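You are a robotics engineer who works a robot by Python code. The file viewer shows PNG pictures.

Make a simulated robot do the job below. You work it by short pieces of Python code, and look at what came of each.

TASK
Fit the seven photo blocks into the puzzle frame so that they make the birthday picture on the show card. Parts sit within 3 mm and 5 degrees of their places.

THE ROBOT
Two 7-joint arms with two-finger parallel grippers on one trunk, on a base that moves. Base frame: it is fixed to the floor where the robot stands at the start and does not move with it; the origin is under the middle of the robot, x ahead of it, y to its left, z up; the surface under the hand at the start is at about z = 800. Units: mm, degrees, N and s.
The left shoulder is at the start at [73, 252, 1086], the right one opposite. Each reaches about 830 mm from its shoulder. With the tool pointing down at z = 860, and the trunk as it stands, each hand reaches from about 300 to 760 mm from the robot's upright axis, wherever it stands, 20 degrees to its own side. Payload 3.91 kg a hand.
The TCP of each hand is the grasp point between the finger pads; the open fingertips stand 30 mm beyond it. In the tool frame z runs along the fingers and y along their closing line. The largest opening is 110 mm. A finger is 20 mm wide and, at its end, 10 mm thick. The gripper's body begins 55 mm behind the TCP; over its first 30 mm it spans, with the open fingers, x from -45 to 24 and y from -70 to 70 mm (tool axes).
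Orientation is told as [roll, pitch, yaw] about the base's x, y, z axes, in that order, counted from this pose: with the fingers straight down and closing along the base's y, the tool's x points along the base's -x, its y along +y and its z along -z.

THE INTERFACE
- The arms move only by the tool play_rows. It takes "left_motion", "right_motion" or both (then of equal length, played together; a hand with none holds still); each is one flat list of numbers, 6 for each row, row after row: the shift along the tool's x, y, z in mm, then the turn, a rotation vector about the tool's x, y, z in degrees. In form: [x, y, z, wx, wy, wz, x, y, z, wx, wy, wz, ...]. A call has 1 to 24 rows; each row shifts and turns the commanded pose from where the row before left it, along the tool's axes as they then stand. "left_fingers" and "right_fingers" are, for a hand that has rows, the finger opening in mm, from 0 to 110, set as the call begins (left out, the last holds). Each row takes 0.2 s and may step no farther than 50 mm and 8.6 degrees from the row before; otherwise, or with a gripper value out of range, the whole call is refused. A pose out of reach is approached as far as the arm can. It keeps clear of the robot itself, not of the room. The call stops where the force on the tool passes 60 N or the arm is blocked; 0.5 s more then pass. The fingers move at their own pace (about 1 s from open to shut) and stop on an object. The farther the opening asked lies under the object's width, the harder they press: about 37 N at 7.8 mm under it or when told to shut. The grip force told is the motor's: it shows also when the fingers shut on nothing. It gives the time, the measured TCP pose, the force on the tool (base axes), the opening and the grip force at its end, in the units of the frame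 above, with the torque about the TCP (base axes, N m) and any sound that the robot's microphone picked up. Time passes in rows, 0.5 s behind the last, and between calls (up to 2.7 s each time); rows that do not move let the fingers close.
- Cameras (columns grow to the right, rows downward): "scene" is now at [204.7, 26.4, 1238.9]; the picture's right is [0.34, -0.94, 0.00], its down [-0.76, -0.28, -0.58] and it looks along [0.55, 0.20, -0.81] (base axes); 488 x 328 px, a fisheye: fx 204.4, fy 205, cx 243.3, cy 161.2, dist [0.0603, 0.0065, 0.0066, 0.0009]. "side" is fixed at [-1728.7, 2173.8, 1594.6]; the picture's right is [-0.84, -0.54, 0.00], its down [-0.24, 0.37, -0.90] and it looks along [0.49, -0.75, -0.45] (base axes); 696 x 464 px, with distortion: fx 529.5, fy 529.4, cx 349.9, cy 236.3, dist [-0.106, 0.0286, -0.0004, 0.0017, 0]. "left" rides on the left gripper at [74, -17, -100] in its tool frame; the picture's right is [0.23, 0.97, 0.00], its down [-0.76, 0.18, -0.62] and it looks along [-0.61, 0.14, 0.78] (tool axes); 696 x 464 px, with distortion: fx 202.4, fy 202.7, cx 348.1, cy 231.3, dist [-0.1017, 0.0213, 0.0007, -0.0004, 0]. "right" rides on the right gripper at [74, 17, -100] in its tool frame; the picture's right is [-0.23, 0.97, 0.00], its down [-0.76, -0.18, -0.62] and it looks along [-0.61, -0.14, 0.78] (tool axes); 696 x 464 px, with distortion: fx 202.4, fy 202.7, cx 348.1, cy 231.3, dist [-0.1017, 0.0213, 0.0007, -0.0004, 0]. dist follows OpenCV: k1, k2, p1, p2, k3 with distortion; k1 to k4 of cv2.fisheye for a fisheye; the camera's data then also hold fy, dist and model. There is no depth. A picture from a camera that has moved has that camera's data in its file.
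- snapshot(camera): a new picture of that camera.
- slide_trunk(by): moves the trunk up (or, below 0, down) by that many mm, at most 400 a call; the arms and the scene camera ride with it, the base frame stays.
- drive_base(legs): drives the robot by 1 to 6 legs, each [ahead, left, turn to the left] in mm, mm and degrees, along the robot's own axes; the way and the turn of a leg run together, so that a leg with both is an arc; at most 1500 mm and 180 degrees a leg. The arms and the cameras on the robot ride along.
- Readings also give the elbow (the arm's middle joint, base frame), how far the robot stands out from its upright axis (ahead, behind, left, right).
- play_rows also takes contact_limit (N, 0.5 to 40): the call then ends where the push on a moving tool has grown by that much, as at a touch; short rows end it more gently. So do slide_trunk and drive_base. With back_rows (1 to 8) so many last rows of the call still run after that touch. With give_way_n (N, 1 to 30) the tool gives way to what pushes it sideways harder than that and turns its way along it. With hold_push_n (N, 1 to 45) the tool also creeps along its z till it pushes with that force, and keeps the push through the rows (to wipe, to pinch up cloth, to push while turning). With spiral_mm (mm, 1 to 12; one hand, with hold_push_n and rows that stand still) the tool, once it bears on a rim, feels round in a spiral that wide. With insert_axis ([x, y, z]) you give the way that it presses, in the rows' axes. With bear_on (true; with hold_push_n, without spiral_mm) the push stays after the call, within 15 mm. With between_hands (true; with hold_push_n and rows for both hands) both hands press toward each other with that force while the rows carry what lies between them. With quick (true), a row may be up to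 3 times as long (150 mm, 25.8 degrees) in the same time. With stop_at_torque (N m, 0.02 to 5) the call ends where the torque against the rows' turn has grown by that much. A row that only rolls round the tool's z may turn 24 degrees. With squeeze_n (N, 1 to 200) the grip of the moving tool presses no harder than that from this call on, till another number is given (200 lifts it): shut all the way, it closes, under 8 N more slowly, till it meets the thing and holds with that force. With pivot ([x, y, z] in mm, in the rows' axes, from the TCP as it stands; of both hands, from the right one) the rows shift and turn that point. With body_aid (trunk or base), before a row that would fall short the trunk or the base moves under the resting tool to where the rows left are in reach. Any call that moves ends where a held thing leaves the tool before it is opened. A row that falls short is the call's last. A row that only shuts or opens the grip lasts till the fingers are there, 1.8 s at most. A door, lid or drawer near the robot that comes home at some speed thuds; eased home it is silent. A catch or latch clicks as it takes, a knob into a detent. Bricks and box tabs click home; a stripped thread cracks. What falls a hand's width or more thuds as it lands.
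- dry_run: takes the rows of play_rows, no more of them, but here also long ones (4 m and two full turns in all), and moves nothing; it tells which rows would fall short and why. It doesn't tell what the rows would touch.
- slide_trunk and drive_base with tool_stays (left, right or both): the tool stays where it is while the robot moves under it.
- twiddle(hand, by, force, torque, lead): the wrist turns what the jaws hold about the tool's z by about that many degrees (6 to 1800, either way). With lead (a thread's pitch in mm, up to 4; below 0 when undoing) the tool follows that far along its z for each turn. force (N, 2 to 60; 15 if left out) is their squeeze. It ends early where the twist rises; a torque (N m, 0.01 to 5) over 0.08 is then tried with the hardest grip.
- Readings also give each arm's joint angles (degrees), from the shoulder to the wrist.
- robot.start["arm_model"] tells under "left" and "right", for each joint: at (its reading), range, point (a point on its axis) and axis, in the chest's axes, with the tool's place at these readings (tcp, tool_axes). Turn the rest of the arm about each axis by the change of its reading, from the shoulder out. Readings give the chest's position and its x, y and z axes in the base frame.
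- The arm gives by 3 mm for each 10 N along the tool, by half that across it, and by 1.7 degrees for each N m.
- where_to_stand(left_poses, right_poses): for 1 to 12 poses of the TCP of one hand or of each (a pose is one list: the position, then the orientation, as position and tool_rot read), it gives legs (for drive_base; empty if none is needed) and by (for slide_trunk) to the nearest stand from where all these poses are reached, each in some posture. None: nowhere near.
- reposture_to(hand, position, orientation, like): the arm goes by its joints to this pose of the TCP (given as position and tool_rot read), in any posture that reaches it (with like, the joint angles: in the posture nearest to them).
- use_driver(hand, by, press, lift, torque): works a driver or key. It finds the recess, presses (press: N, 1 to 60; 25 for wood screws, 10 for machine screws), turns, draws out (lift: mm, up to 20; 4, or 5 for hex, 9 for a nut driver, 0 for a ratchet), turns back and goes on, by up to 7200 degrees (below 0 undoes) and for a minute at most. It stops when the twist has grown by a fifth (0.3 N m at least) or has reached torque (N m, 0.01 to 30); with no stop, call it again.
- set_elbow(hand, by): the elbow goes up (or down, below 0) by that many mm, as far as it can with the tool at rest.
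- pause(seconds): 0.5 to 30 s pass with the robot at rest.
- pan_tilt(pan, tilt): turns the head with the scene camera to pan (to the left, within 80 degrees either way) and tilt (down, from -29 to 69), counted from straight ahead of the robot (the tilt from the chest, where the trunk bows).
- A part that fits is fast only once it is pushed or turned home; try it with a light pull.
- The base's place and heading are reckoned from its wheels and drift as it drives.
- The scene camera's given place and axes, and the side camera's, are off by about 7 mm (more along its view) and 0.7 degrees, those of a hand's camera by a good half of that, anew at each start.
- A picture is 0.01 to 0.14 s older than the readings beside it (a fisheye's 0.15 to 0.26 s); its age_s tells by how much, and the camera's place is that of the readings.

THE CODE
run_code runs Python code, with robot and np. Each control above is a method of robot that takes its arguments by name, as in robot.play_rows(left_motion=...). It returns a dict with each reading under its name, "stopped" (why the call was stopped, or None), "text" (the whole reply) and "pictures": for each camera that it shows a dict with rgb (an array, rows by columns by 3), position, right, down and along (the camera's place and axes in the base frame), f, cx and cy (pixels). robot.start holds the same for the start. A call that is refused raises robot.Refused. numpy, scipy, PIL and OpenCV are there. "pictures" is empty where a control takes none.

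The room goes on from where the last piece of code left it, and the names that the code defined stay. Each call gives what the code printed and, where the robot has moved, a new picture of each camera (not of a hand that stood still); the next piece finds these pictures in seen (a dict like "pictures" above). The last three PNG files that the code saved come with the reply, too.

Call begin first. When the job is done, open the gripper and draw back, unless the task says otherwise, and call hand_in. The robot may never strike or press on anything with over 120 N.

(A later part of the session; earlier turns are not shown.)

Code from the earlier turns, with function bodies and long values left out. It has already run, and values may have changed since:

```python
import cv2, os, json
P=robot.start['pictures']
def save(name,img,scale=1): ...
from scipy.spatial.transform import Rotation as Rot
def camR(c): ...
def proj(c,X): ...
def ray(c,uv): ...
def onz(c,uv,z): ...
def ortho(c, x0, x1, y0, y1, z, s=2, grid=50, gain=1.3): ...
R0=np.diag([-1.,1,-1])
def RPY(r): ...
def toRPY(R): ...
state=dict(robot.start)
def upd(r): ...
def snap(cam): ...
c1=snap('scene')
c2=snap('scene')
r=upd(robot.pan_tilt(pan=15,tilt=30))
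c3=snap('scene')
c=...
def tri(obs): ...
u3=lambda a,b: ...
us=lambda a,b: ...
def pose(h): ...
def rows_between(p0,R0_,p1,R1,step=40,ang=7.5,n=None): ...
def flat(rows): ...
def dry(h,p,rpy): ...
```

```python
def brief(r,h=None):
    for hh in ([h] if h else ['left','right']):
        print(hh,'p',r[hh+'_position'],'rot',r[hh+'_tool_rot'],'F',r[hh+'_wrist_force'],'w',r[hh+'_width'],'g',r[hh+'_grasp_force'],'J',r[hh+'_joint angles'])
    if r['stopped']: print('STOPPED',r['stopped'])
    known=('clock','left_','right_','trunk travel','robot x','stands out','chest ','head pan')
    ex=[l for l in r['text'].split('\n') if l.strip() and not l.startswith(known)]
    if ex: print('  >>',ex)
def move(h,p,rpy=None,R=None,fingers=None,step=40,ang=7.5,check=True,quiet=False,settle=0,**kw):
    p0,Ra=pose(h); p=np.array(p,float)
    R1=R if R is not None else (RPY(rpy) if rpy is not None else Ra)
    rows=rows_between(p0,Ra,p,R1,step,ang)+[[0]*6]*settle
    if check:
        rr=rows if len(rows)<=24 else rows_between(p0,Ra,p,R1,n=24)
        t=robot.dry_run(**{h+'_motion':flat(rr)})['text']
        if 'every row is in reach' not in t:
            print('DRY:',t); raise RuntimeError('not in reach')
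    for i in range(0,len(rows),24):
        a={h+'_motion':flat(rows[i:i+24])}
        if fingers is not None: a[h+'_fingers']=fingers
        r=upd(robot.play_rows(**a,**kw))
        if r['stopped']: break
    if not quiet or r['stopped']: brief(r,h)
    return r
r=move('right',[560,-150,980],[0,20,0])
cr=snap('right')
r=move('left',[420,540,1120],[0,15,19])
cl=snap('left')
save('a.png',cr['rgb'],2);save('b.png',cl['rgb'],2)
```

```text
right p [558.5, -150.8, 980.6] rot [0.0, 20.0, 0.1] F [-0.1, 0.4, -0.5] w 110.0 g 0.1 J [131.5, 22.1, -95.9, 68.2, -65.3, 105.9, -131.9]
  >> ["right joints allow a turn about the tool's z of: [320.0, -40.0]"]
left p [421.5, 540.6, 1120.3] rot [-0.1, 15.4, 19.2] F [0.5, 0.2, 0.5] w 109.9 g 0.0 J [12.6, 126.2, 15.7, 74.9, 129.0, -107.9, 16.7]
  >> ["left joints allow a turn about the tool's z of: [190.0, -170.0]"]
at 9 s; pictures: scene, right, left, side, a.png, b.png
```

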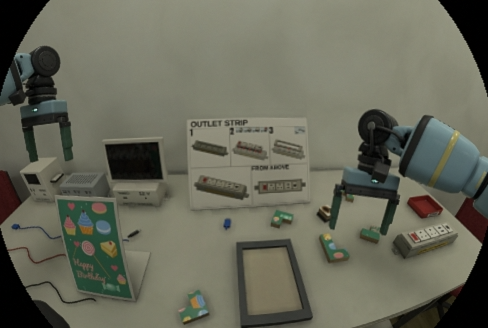

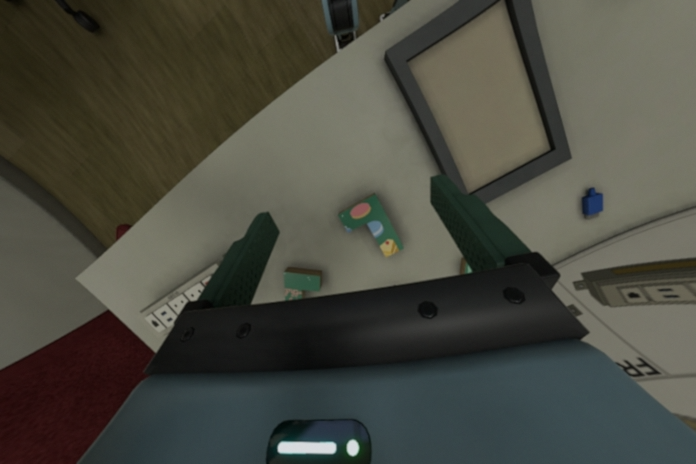

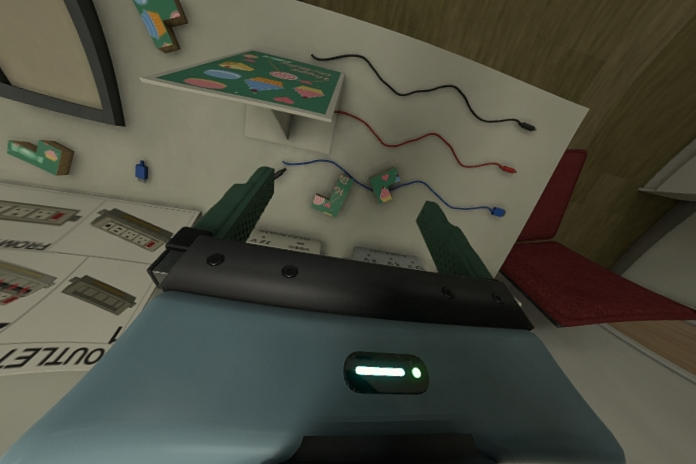

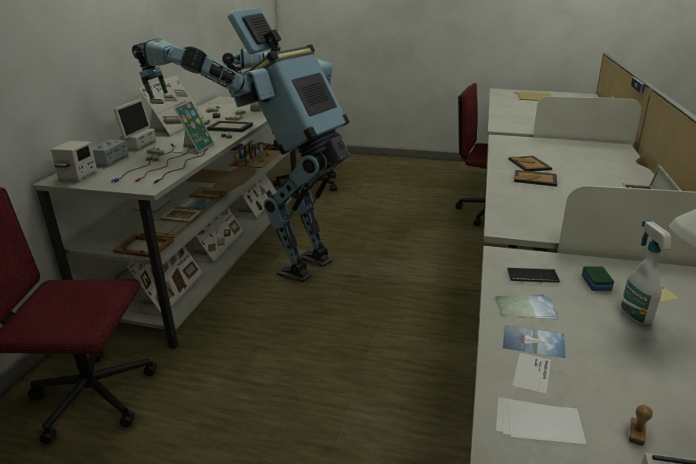

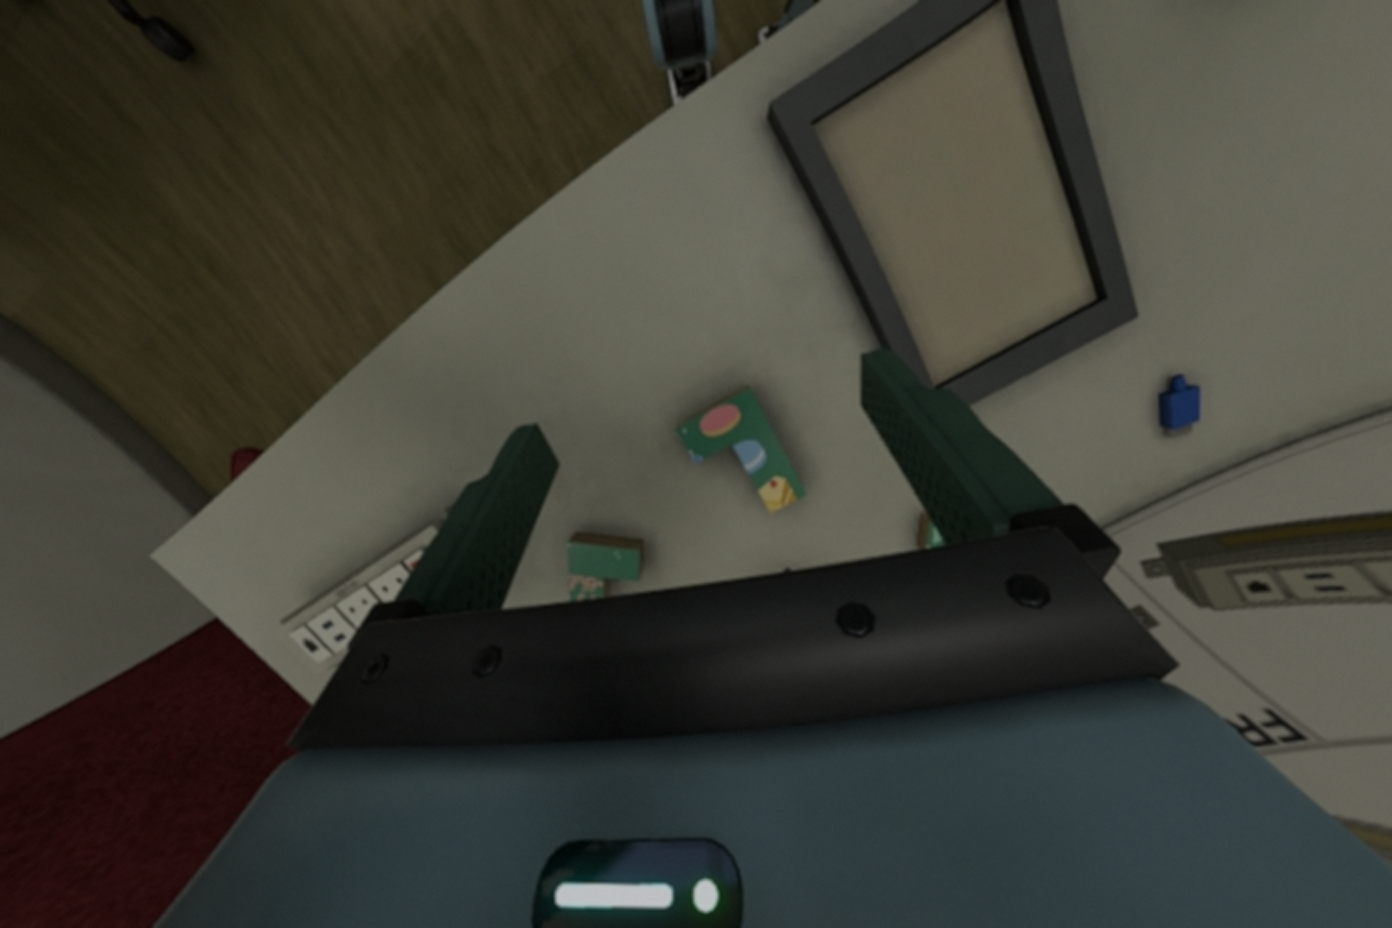

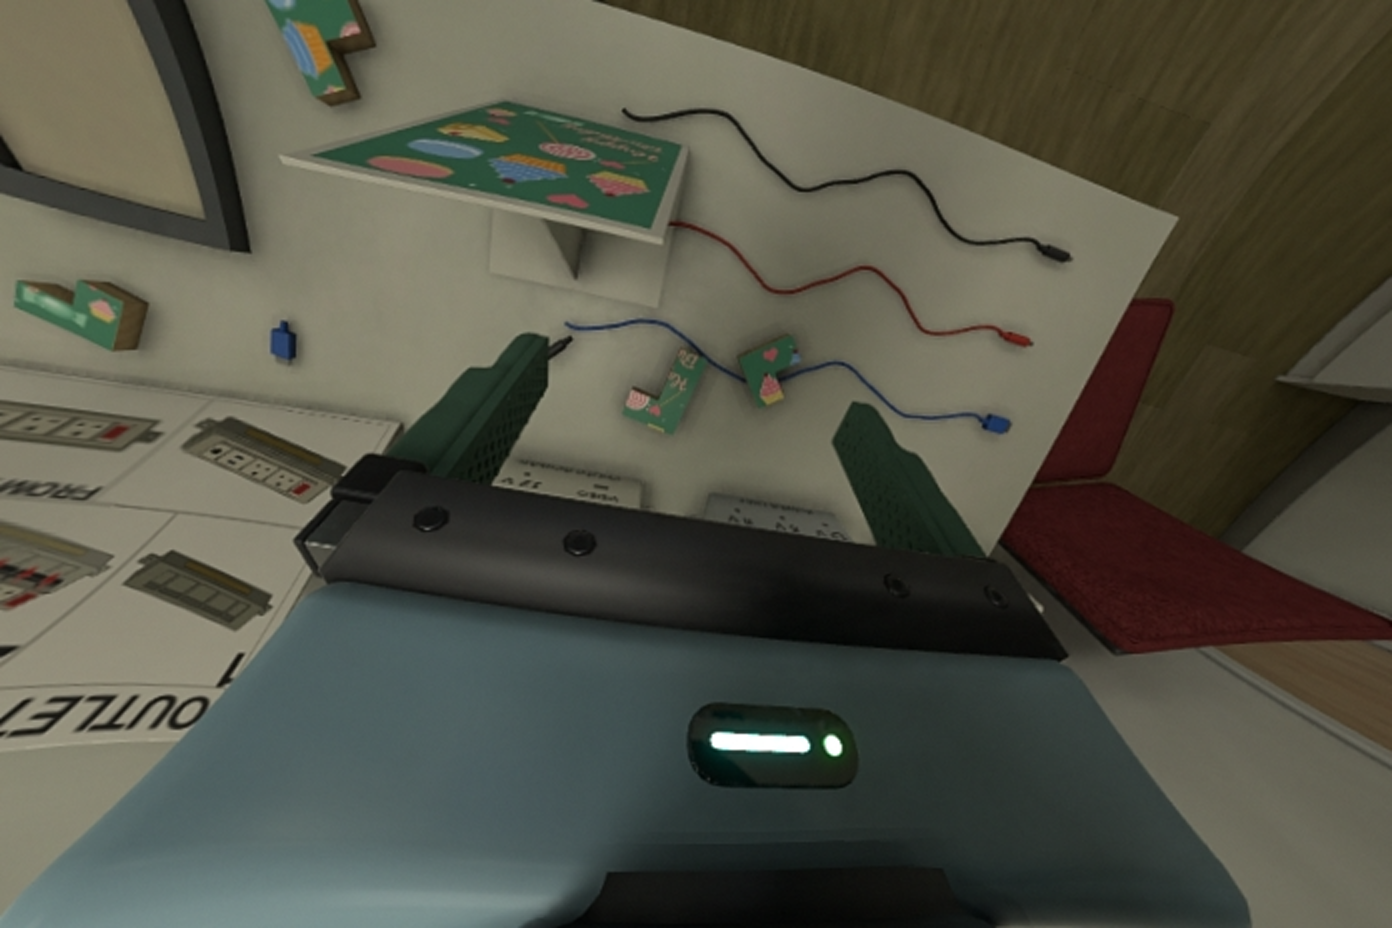

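```python
def planeview(c,O,ex,ey,w,h,s=3,gain=1.3):
    u=(np.arange(int(w*s))+.5)/s;v=(np.arange(int(h*s))+.5)/s
    V,U=np.meshgrid(v,u,indexing='ij')
    X=np.array(O)+U[...,None]*np.array(ex)+V[...,None]*np.array(ey)
    uv=proj(c,X).astype(np.float32)
    return np.clip(cv2.remap(c['rgb'],uv[...,0],uv[...,1],cv2.INTER_CUBIC)*gain,0,255).astype(np.uint8)
TL=np.array([371.5,501.4,1030.1]);TR=np.array([422.3,338.7,1032.]);BL=np.array([267.2,464.3,808.2])
ex=(TR-TL)/np.linalg.norm(TR-TL);ey=BL-TL;ey-=ex*(ex@ey);print(np.linalg.norm(TR-TL),np.linalg.norm(ey));ey/=np.linalg.norm(ey)
O=TL-15*ex-15*ey
save('a.png',np.hstack([planeview(P['left'],O,ex,ey,200,280,3.4),planeview(P['scene'],O,ex,ey,200,280,3.4)]))
save('b.png',ortho(cl,320,620,430,780,820,3))
save('c.png',ortho(cr,350,760,-350,200,820,2.4))
```

```text
170.4568567116031 247.97393141399658
at 9 s; pictures: a.png, b.png, c.png
```

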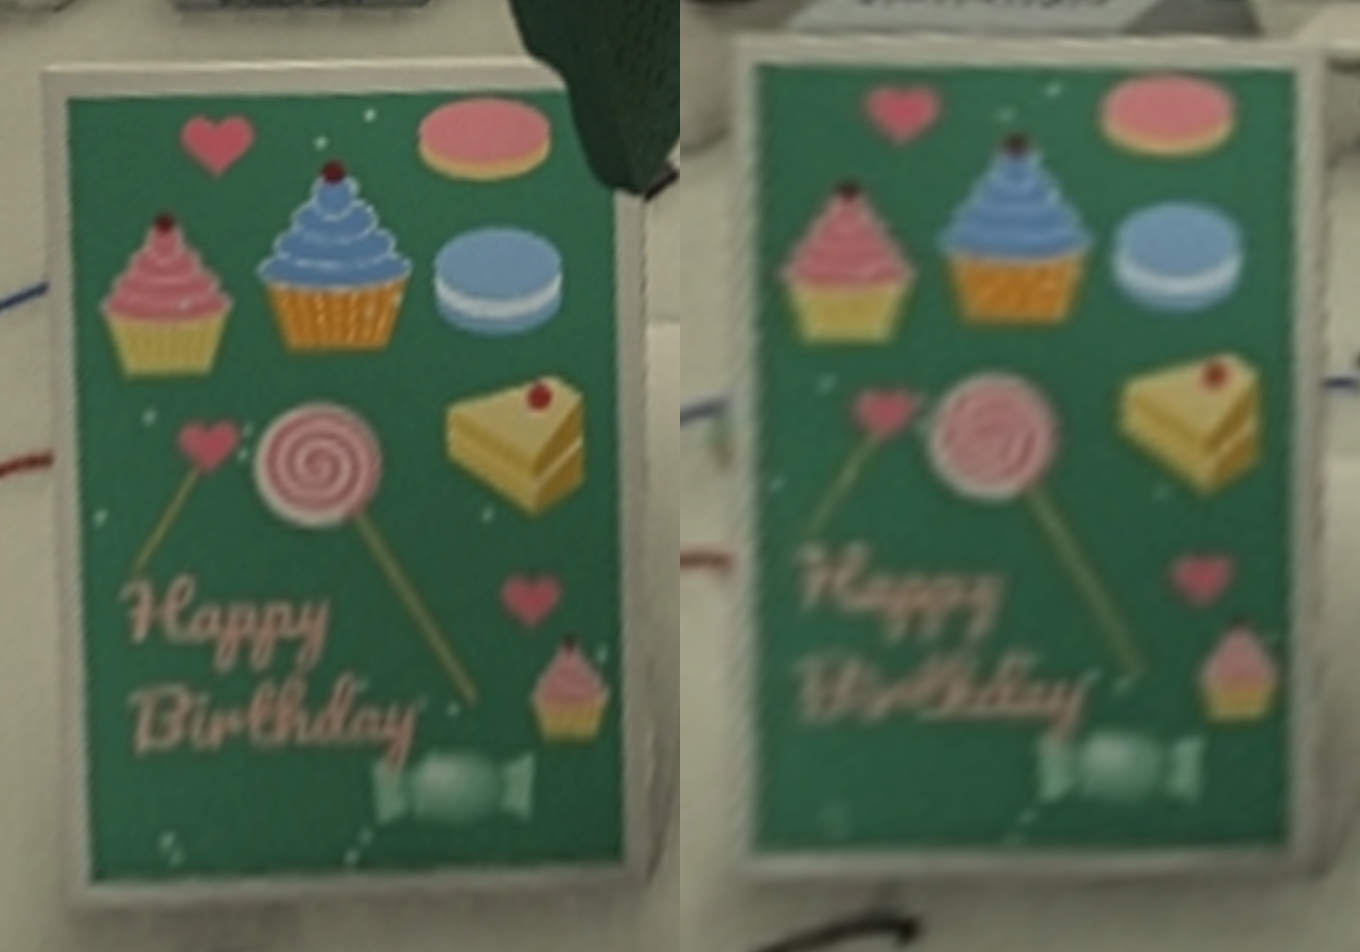

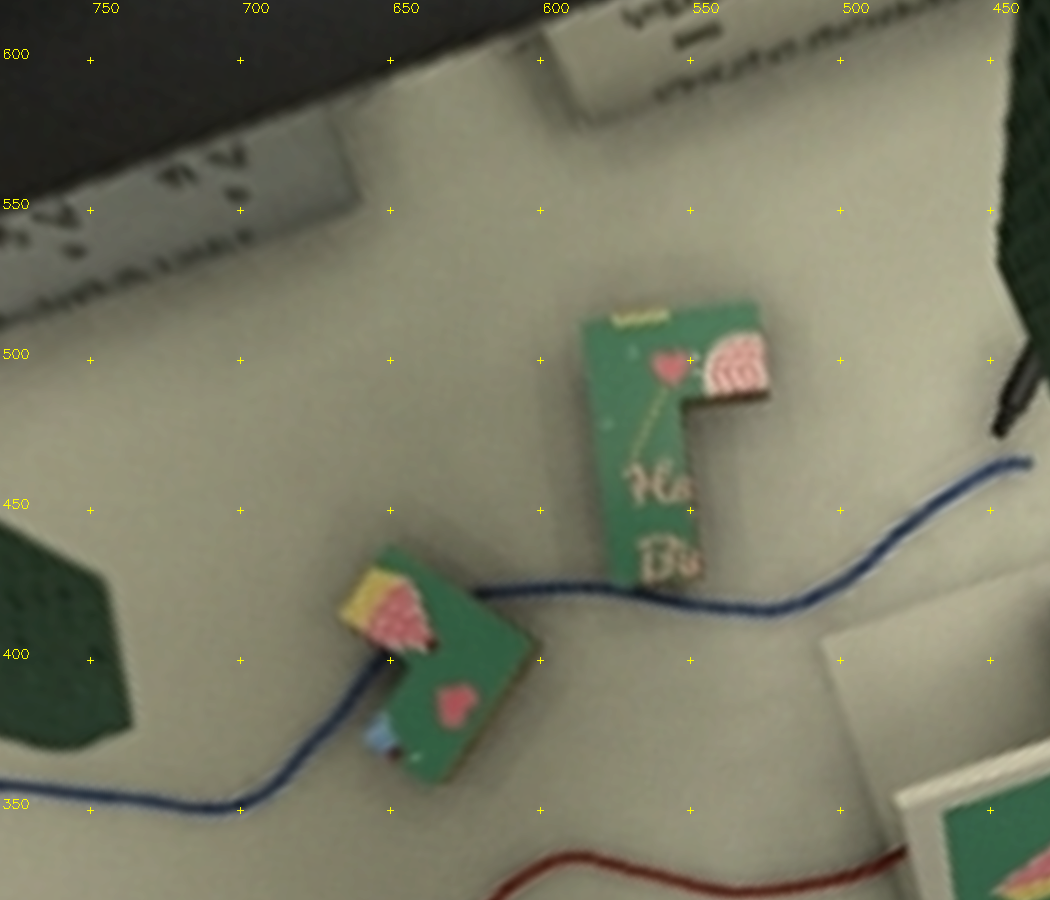

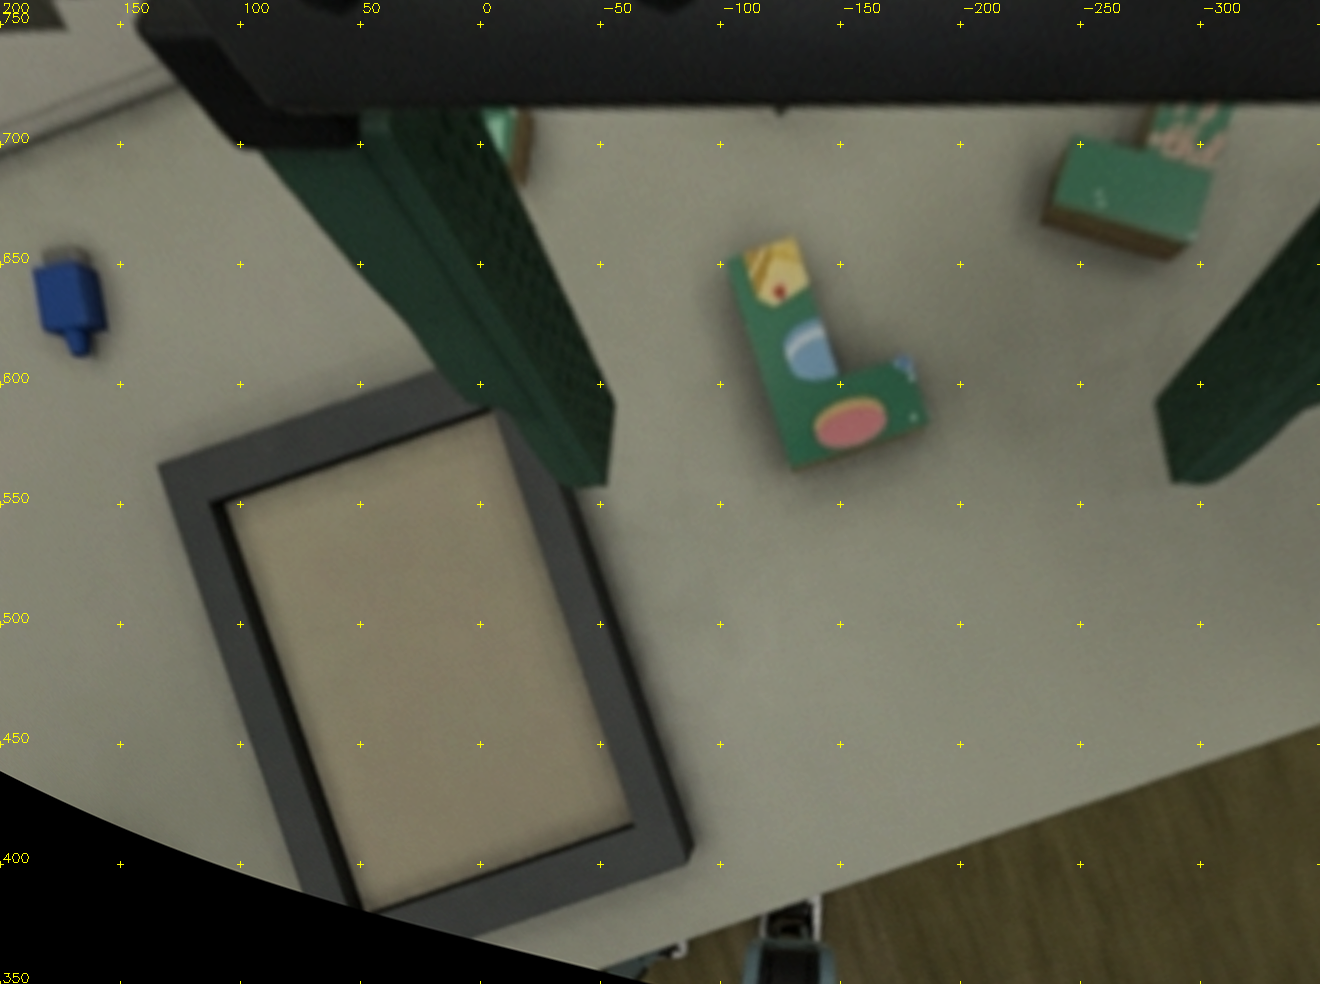

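```python
import time; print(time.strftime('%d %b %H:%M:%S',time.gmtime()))
AM=robot.start['arm_model']
def fk(h,J=None):
    m=AM[h]; J=np.array(state[h+'_joint angles'] if J is None else J); dq=np.radians(J-np.array(m['at']))
    R=np.eye(3);t=np.zeros(3);pts=[]
    for i in range(7):
        p=np.array(m['point'][i]);a=np.array(m['axis'][i]);pts.append(R@p+t)
        Ri=Rot.from_rotvec(a/np.linalg.norm(a)*dq[i]).as_matrix()
        t=R@(p-Ri@p)+t;R=R@Ri
    pts.append(R@np.array(m['tcp'])+t)
    C=np.array(state['chest axes']);return np.array(pts)@C+np.array(state['chest position'])
print(fk('left').round());print(state['left_position'],state['left_elbow'])
r=move('right',[400,-330,1050],[0,0,0])
r=move('left',[450,200,1120],[0,15,19])
r=move('left',[500,50,980],[0,20,19])
print(fk('left').round())
def shot(h):
    c=snap(h); c['tp'],c['tR']=pose(h); c['hand']=h; c['w']=state[h+'_width']; return c
V=[shot('left')]
save('a.png',V[-1]['rgb'],2)
c=V[-1];print(c['tR'].T@(c['position']-c['tp']),(camR(c)@c['tR']).round(4))
```

```text
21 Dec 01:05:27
[[  74.  182. 1085.]
 [  74.  252. 1085.]
 [  92.  333. 1141.]
 [ 164.  516. 1269.]
 [ 260.  546. 1292.]
 [ 468.  558. 1303.]
 [ 455.  553. 1250.]
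 [ 421.  541. 1120.]]
[421.5, 540.6, 1120.3] [164.1, 512.7, 1271.9]
right p [399.8, -328.8, 1049.9] rot [0.1, -0.1, 0.1] F [-0.3, -0.5, -0.4] w 110.0 g 0.1 J [145.4, 69.2, -89.6, 120.8, -69.8, 105.4, -125.6]
  >> ["right joints allow a turn about the tool's z of: [300.0, -40.0]"]
left p [450.0, 199.8, 1123.8] rot [0.1, 15.0, 19.0] F [-0.1, -0.7, 0.1] w 109.9 g 0.1 J [-12.1, 143.3, 61.9, 94.4, 140.2, -96.8, 68.7]
  >> ["left joints allow a turn about the tool's z of: [250.0, -110.0]"]
DRY: left hand would fall short: row 3, 4, 5, 6 (row 3: joint 2 at its end (1 is at the shoulder); short by 25.0 mm and 1.0 degrees; another posture of the arm reaches the last pose; with body_aid the robot looks for a place from which the rows are in reach)
Traceback (most recent call last):
  File "code7", line 16, in <module>
    r=move('left',[500,50,980],[0,20,19])
  File "code5", line 17, in move
    print('DRY:',t); raise RuntimeError('not in reach')
                     ^^^^^^^^^^^^^^^^^^^^^^^^^^^^^^^^^^
RuntimeError: not in reach
at 14 s; pictures: scene, right, left, side
```

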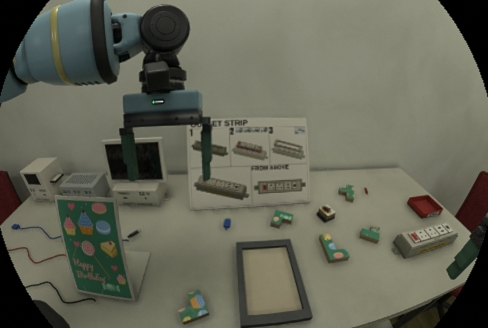

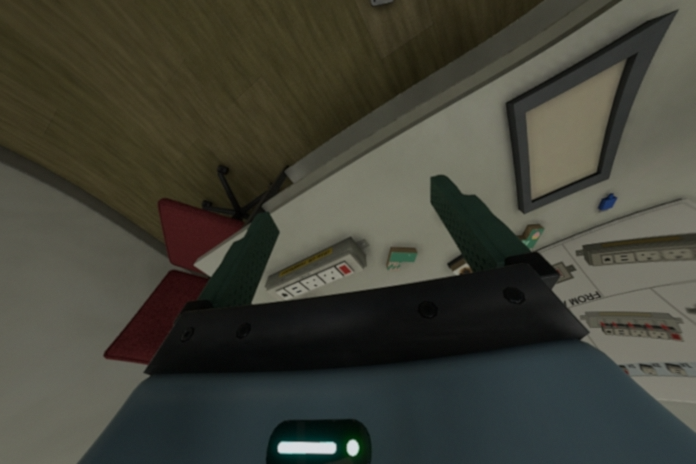

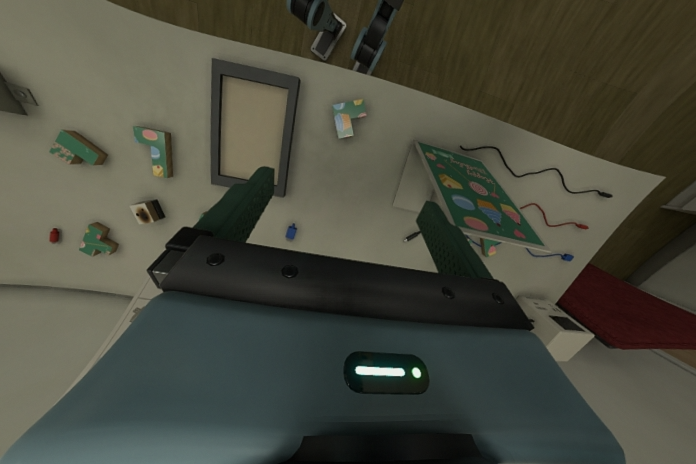

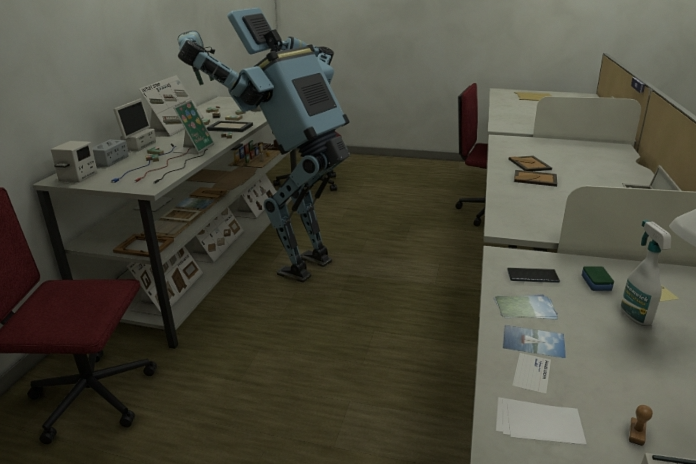

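```python
r=upd(robot.drive_base(legs=[[0,0,19.5],[0,-280,0]])); print(r['text'])
r=upd(robot.pan_tilt(pan=0,tilt=45))
print(fk('left').round()); print(fk('right').round())
for p,o in [([500,50,980],[0,20,19]),([480,25,850],[0,0,19]),([480,25,850],[0,0,109]),([480,25,850],[0,0,-71])]:
    print(p,o,dry('left',p,o)['text'])
```

```text
clock: 17.5
left_position: [449.0, 74.6, 1124.0]
left_tool_rot: [-0.1, 15.0, 38.4]
left_wrist_force: [0.2, 0.6, -0.5]
left_moment: [0.02, 0.01, 0.02]
left_width: 109.9
left_grasp_force: 0.1
left_joint angles: [-12.0, 143.2, 61.8, 94.5, 140.3, -96.7, 68.6]
left_elbow: [207.5, 235.6, 1282.3]
right_position: [576.9, -441.9, 1049.6]
right_tool_rot: [0.1, 0.1, 19.4]
right_wrist_force: [0.4, 0.1, 0.3]
right_moment: [0.0, 0.0, -0.03]
right_width: 110.0
right_grasp_force: 0.0
right_joint angles: [145.6, 69.2, -89.5, 120.6, -69.7, 105.6, -125.6]
right_elbow: [468.9, -716.8, 1146.0]
trunk travel left (down, up): [-349.0, 165.0]
robot x, y, heading: [90.2, -260.2, 19.3]
stands out: [556.0, 306.0, 508.0, 621.0]
chest position: [144.5, -244.5, 1095.5]
chest axes: [[0.8102, 0.2857, -0.5118], [-0.3321, 0.9432, 0.0009], [0.483, 0.1692, 0.8591]]
head pan, tilt: [15.1, 30.0]
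[[  99.  -66. 1085.]
 [  76.   -0. 1085.]
 [ 107.   74. 1144.]
 [ 207.  235. 1283.]
 [ 305.  208. 1302.]
 [ 487.  106. 1307.]
 [ 476.   97. 1254.]
 [ 448.   75. 1123.]]
[[ 220. -409. 1085.]
 [ 243. -475. 1085.]
 [ 305. -553. 1100.]
 [ 469. -714. 1147.]
 [ 521. -634. 1183.]
 [ 578. -441. 1239.]
 [ 578. -441. 1184.]
 [ 577. -441. 1049.]]
[500, 50, 980] [0, 20, 19] left hand would fall short: row 4 (row 4: joint 2 at its end (1 is at the shoulder); short by 19.0 mm and 3.0 degrees; another posture of the arm reaches the last pose; with body_aid the robot looks for a place from which the rows are in reach)
[480, 25, 850] [0, 0, 19] every row is in reach
[480, 25, 850] [0, 0, 109] every row is in reach
[480, 25, 850] [0, 0, -71] every row is in reach
at 19 s; pictures: scene, right, left, side
```

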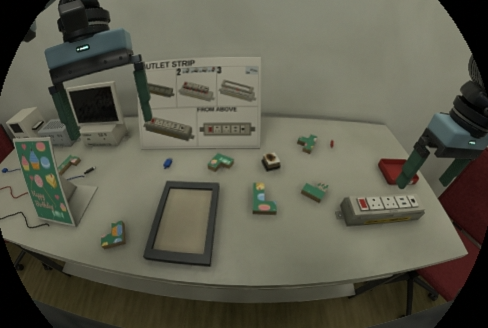

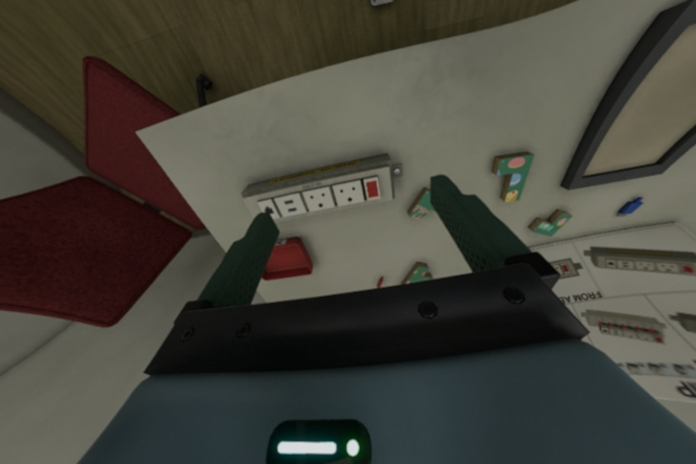

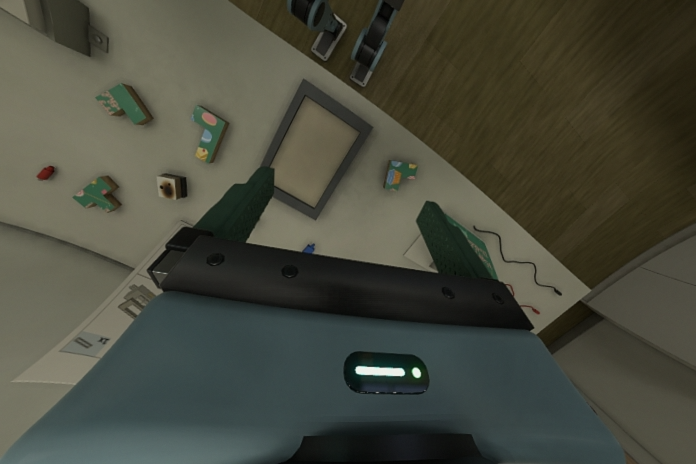

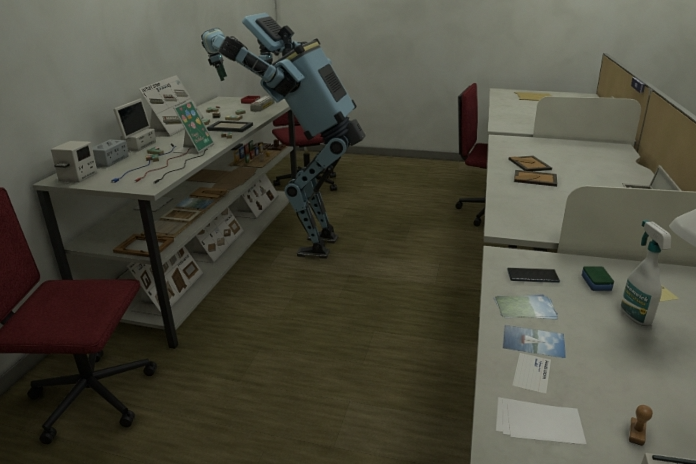

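```python
def trymove(h,p,o,**k):
    try: return move(h,p,o,**k)
    except RuntimeError: return None
V=[]
for p,o in [([480,25,900],[0,0,19]),([520,40,890],[0,20,19]),([490,45,900],[0,5,64]),([470,60,890],[0,10,109]),([480,25,950],[0,0,19]),([500,0,900],[0,5,-26]),([490,-10,890],[0,10,-71])]:
    if trymove('left',p,o,settle=1): 
        V.append(shot('left')); print('  elbow',state['left_elbow'])
save('a.png',np.vstack([np.hstack([V[0]['rgb'],V[1]['rgb']]),np.hstack([V[2]['rgb'],V[3]['rgb']])]))
save('b.png',np.vstack([np.hstack([V[-3]['rgb'],V[-2]['rgb']]),np.hstack([V[-1]['rgb'],V[-1]['rgb']])]))
for c in V: print((c['tR'].T@(c['position']-c['tp'])).round(2),(camR(c)@c['tR']).round(4).ravel())
```

```text
left p [477.2, 23.0, 899.1] rot [0.2, 0.2, 18.7] F [-0.1, -0.7, 0.7] w 109.9 g 0.0 J [-40.2, 145.6, 67.4, 113.0, 100.6, -73.8, 73.1]
  >> ["left joints allow a turn about the tool's z of: [240.0, -100.0]"]
Traceback (most recent call last):
  File "code9", line 8, in <module>
    V.append(shot('left')); print('  elbow',state['left_elbow'])
             ^^^^
NameError: name 'shot' is not defined
at 20 s; pictures: scene, left, side
```

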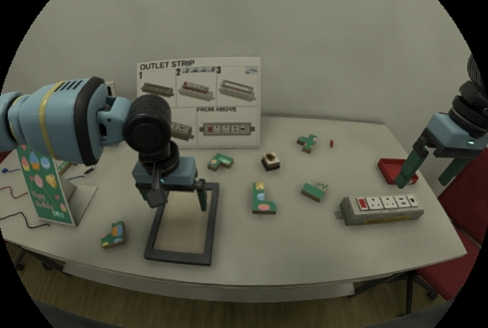

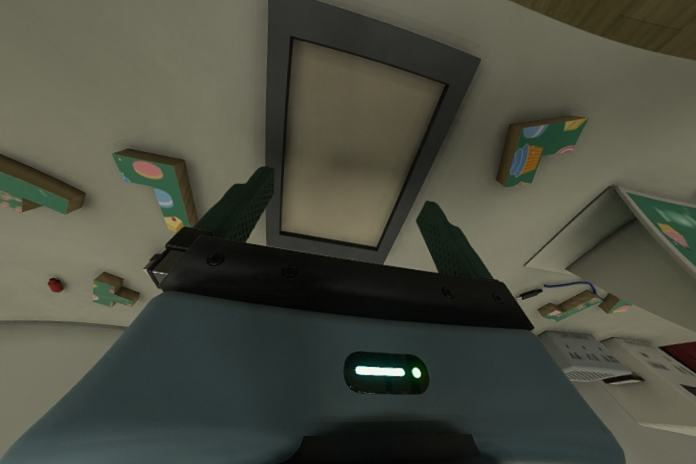

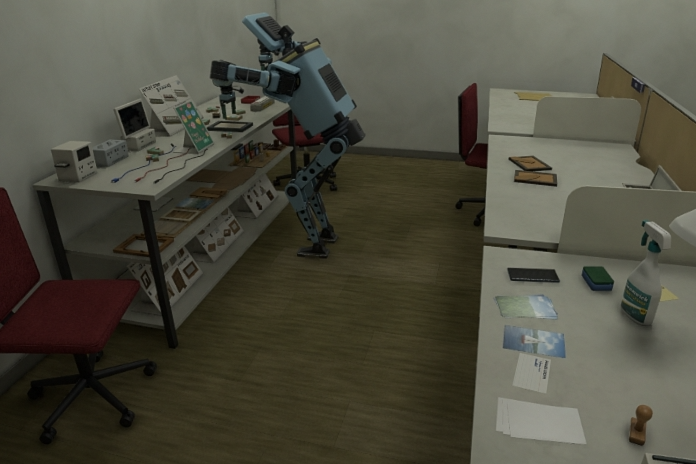

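```python
from scipy.optimize import least_squares
def shot(h):
    c=snap(h); c['tp'],c['tR']=pose(h); c['hand']=h; c['w']=state[h+'_width']; return c
def fkR(h,J):
    m=AM[h]; dq=np.radians(np.array(J)-np.array(m['at']))
    R=np.eye(3);t=np.zeros(3);pts=[]
    for i in range(7):
        p=np.array(m['point'][i]);a=np.array(m['axis'][i]);pts.append(R@p+t)
        Ri=Rot.from_rotvec(a/np.linalg.norm(a)*dq[i]).as_matrix()
        t=R@(p-Ri@p)+t;R=R@Ri
    pts.append(R@np.array(m['tcp'])+t)
    C=np.array(state['chest axes'])
    return np.array(pts)@C+np.array(state['chest position']), C.T@R@np.array(m['tool_axes']).T
def ik(h,p,R,J0,elbz=None):
    rg=np.array(AM[h]['range'])
    def f(J):
        pts,Rt=fkR(h,J)
        e=list(pts[-1]-p)+list(200*Rot.from_matrix(R.T@Rt).as_rotvec())
        if elbz is not None: e.append(0.3*(pts[3][2]-elbz))
        return np.r_[e,0.002*(J-J0)]
    s=least_squares(f,np.clip(J0,rg[:,0]+1,rg[:,1]-1),bounds=(rg[:,0],rg[:,1]))
    return s.x,np.linalg.norm(s.fun[:6])
print(fk('left').round(),state['left_elbow'])
rng=np.random.default_rng(0); rg=np.array(AM['left']['range'])
for ez in(1050,1120,1200):
    S=[]
    for k in range(25):
        J,e=ik('left',np.array([480,25,860.]),RPY([0,0,19]),rng.uniform(rg[:,0],rg[:,1]),ez)
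        if e<1 and not any(np.abs(J-s).max()<5 for s in S): S.append(J); print(ez,J.round(),fkR('left',J)[0][3].round())
```

```text
[[  98.  -66. 1087.]
 [  74.    0. 1087.]
 [ 129.   79. 1114.]
 [ 282.  248. 1171.]
 [ 361.  187. 1148.]
 [ 478.   24. 1089.]
 [ 477.   24. 1034.]
 [ 477.   24.  899.]] [281.3, 244.2, 1171.8]
1050 [ -66.  143.   92.  112.  -96.   90. -106.] [ 281.  261. 1055.]
1050 [ 113.   37.  -87.  112.  -96.   91. -106.] [ 280.  261. 1050.]
1050 [113.  37. -87. 112.  84. -91.  74.] [ 281.  261. 1050.]
1050 [-66. 143.  92. 112.  84. -90.  74.] [ 281.  261. 1055.]
1120 [-51. 144.  73. 112.  92. -77.  75.] [ 287.  256. 1120.]
1120 [ 129.   36. -107.  112.   92.  -77.   75.] [ 287.  256. 1120.]
1120 [ 129.   36. -107.  112.  -88.   77. -105.] [ 287.  256. 1120.]
1200 [ 146.   28. -128.  112.  -77.   59. -108.] [ 296.  223. 1200.]
1200 [ 146.   28. -128.  112.  103.  -59.   72.] [ 296.  223. 1200.]
at 20 s; pictures: none, as the robot has not moved
```

```python
r=move('left',[470,40,1000],[0,0,19])
r=upd(robot.drive_base(legs=[[-450,0,0]])); brief(r); print(r['robot x, y, heading'])
p,R=pose('left')
J,e=ik('left',p,R,np.array([140,30,-100,112,100,-85,75.]),1150);print(J.round(),e)
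r=upd(robot.reposture_to(hand='left',position=[float(x) for x in p],orientation=[0,0,19],like=[float(x) for x in J])); brief(r,'left'); print(r['left_elbow'])
```

```text
left p [470.0, 41.4, 999.9] rot [0.0, -0.2, 19.3] F [-0.9, 0.5, -0.8] w 109.9 g 0.0 J [-30.9, 141.5, 73.5, 111.9, 110.9, -83.8, 68.9]
  >> ["left joints allow a turn about the tool's z of: [240.0, -110.0]"]
left p [60.0, -107.7, 1000.2] rot [0.1, -0.4, 18.5] F [-0.6, -0.3, 0.7] w 109.9 g 0.1 J [-30.9, 141.5, 73.5, 111.9, 110.8, -83.8, 68.9]
right p [159.8, -591.2, 1050.3] rot [0.1, 0.0, 18.7] F [-0.2, -0.3, 0.2] w 110.0 g 0.1 J [145.5, 69.2, -89.5, 120.7, -69.8, 105.5, -125.6]
[-322.2, -402.8, 18.7]
[134.  40. -88. 112. 103. -96.  73.] 2.1129527330700862e-05
left p [59.4, -107.8, 999.8] rot [-0.1, 0.2, 18.9] F [-0.6, 0.3, 0.1] w 109.9 g 0.1 J [129.9, 39.8, -83.5, 111.9, 101.6, -98.7, 73.7]
[-138.2, 123.8, 1138.4]
at 31 s; pictures: scene, right, left, side
```

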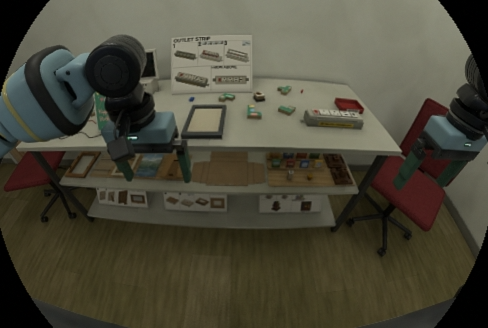

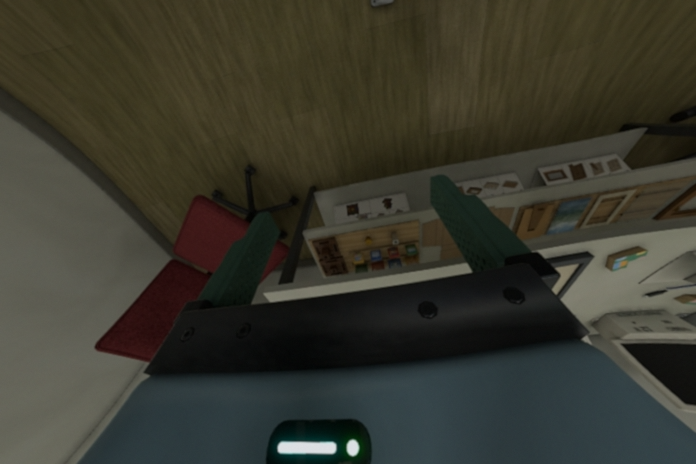

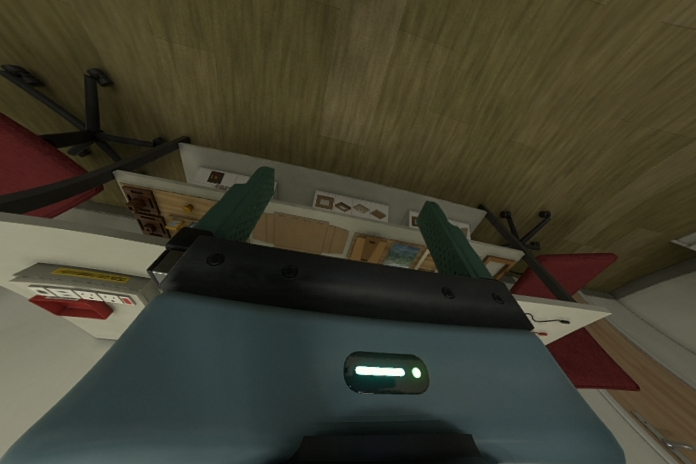

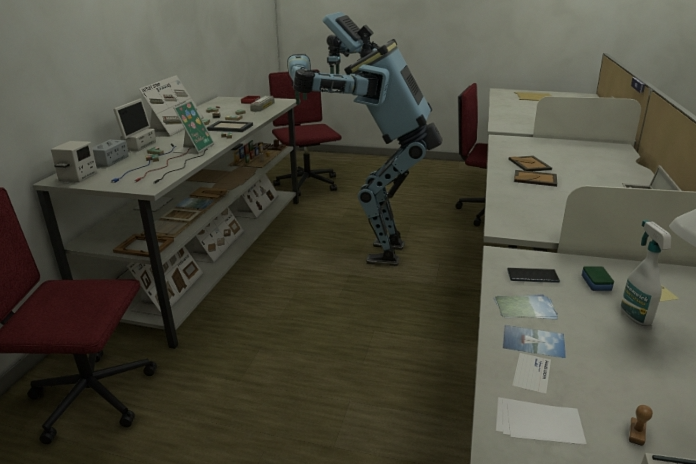

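```python
TH=np.radians(19.3); eu=np.array([np.cos(TH),np.sin(TH),0]); ev=np.array([-np.sin(TH),np.cos(TH),0]); ez=np.array([0,0,1.])
def UV(u,v,z=0): return u*eu+v*ev+z*ez
def toUV(p): p=np.array(p,float); return np.array([p[0]*eu[0]+p[1]*eu[1],p[0]*ev[0]+p[1]*ev[1]]).round(1)
def drive_to(u,v,hd=19.3):
    x,y,h=state['robot x, y, heading']; t=UV(u,v); d=np.array([t[0]-x,t[1]-y]); a=np.radians(h)
    legs=[[float(d[0]*np.cos(a)+d[1]*np.sin(a)),float(-d[0]*np.sin(a)+d[1]*np.cos(a)),0.]]
    if abs(hd-h)>1.5: legs.append([0.,0.,float(hd-h)])
    r=upd(robot.drive_base(legs=legs)); print('base',r['robot x, y, heading'],toUV(r['robot x, y, heading']),r['stopped']); return r
cardpts=np.array([TL+(TR-TL)*a+(BL-TL)*b for a in np.linspace(0,1,12) for b in np.linspace(0,1,14)])
def clear(h,pts=None):
    if pts is None: pts=fk(h)
    out=[]
    for i,j in((2,3),(3,5),(5,7)):
        seg=pts[i]+np.linspace(0,1,20)[:,None]*(pts[j]-pts[i])
        out.append(int(np.linalg.norm(seg[:,None]-cardpts[None],axis=2).min()))
    return out
drive_to(0,-320)
V=[]
for p,o in [([480,25,900],[0,0,19]),([520,40,890],[0,20,19]),([490,45,900],[0,5,64]),([470,50,890],[0,10,105]),([480,25,950],[0,0,19]),([500,0,900],[0,5,-26]),([490,-10,890],[0,10,-71])]:
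    if trymove('left',p,o,settle=1): 
        V.append(shot('left')); print('  elbow',state['left_elbow'],clear('left'))
        if min(clear('left'))<110: break
save('a.png',np.vstack([np.hstack([V[0]['rgb'],V[1]['rgb']]),np.hstack([V[2]['rgb'],V[3]['rgb']])]))
save('b.png',np.vstack([np.hstack([V[-3]['rgb'],V[-2]['rgb']]),np.hstack([V[-1]['rgb'],V[-1]['rgb']])]))
for c in V: print((c['tR'].T@(c['position']-c['tp'])).round(2),(camR(c)@c['tR']).round(4).ravel())
```

```text
base [95.3, -307.9, 18.7] [ -11.8 -322.1] None
left p [482.1, 24.6, 898.1] rot [-0.1, 0.2, 19.1] F [1.0, -0.2, 0.4] w 109.9 g 0.0 J [120.5, 45.4, -89.7, 113.3, 90.2, -90.2, 68.7]
  >> ["left joints allow a turn about the tool's z of: [240.0, -100.0]"]
  elbow [259.0, 241.1, 1091.1] [193, 189, 315]
left p [520.1, 39.1, 893.1] rot [0.0, 19.9, 19.0] F [-0.8, 0.2, 0.6] w 109.9 g 0.2 J [118.2, 35.3, -89.4, 87.1, 104.0, -101.1, 53.9]
  >> ["left joints allow a turn about the tool's z of: [220.0, -120.0]"]
  elbow [306.9, 206.2, 1077.2] [178, 175, 317]
left p [487.3, 45.8, 898.7] rot [-0.3, 4.7, 64.2] F [-0.6, -0.1, -0.5] w 109.9 g 0.0 J [119.7, 47.9, -89.4, 109.1, 93.9, -88.5, 107.2]
  >> ["left joints allow a turn about the tool's z of: [270.0, -60.0]"]
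  elbow [248.9, 247.3, 1085.2] [200, 185, 289]
left p [470.0, 50.2, 888.9] rot [0.5, 10.1, 104.8] F [-0.6, -0.6, -0.5] w 109.9 g 0.2 J [119.4, 54.3, -90.5, 114.6, 94.7, -80.8, 146.2]
  >> ["left joints allow a turn about the tool's z of: [310.0, -20.0]"]
  elbow [216.1, 262.1, 1083.2] [219, 187, 264]
left p [479.6, 23.7, 952.8] rot [0.1, -0.2, 18.7] F [-0.7, -0.4, 0.5] w 109.9 g 0.0 J [125.8, 45.3, -86.9, 113.7, 95.8, -94.7, 69.1]
  >> ["left joints allow a turn about the tool's z of: [240.0, -100.0]"]
  elbow [258.2, 241.8, 1113.4] [205, 202, 315]
left p [501.4, 3.0, 898.1] rot [-0.1, 4.9, -25.8] F [0.0, 0.2, 0.3] w 109.9 g 0.1 J [121.0, 37.4, -90.1, 106.6, 92.4, -94.5, 25.1]
  >> ["left joints allow a turn about the tool's z of: [190.0, -140.0]"]
  elbow [298.5, 214.9, 1087.5] [182, 182, 346]
left p [488.6, -11.3, 888.2] rot [-0.1, 10.5, -71.0] F [0.8, 0.3, -1.4] w 109.9 g 0.0 J [121.2, 34.1, -93.4, 110.4, 87.2, -97.2, -13.0]
  >> ["left joints allow a turn about the tool's z of: [150.0, -180.0]"]
  elbow [313.7, 202.0, 1092.3] [185, 185, 351]
[  73.12  -16.57 -100.82] [ 0.2255  0.9742  0.0011 -0.7616  0.1769 -0.6235 -0.6075  0.1398  0.7818]
[ 72.82 -17.21 -98.92] [ 2.263e-01  9.741e-01  2.000e-04 -7.617e-01  1.771e-01 -6.232e-01
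 -6.071e-01  1.409e-01  7.820e-01]
[  73.56  -17.99 -100.32] [ 0.2283  0.9736  0.     -0.7618  0.1786 -0.6228 -0.6064  0.1421  0.7824]
[  75.6   -16.11 -101.66] [ 2.271e-01  9.739e-01  7.000e-04 -7.610e-01  1.780e-01 -6.237e-01
 -6.075e-01  1.411e-01  7.815e-01]
[ 73.76 -16.34 -98.99] [ 2.282e-01  9.736e-01  3.000e-04 -7.602e-01  1.784e-01 -6.247e-01
 -6.083e-01  1.424e-01  7.808e-01]
[  72.6   -17.89 -100.54] [ 0.2258  0.9742  0.0012 -0.7628  0.1775 -0.6217 -0.6058  0.1395  0.7833]
[  74.06  -15.77 -101.98] [ 0.2288  0.9735 -0.0021 -0.7604  0.1775 -0.6247 -0.6077  0.1446  0.7808]
at 46 s; pictures: scene, right, left, side, a.png, b.png
```

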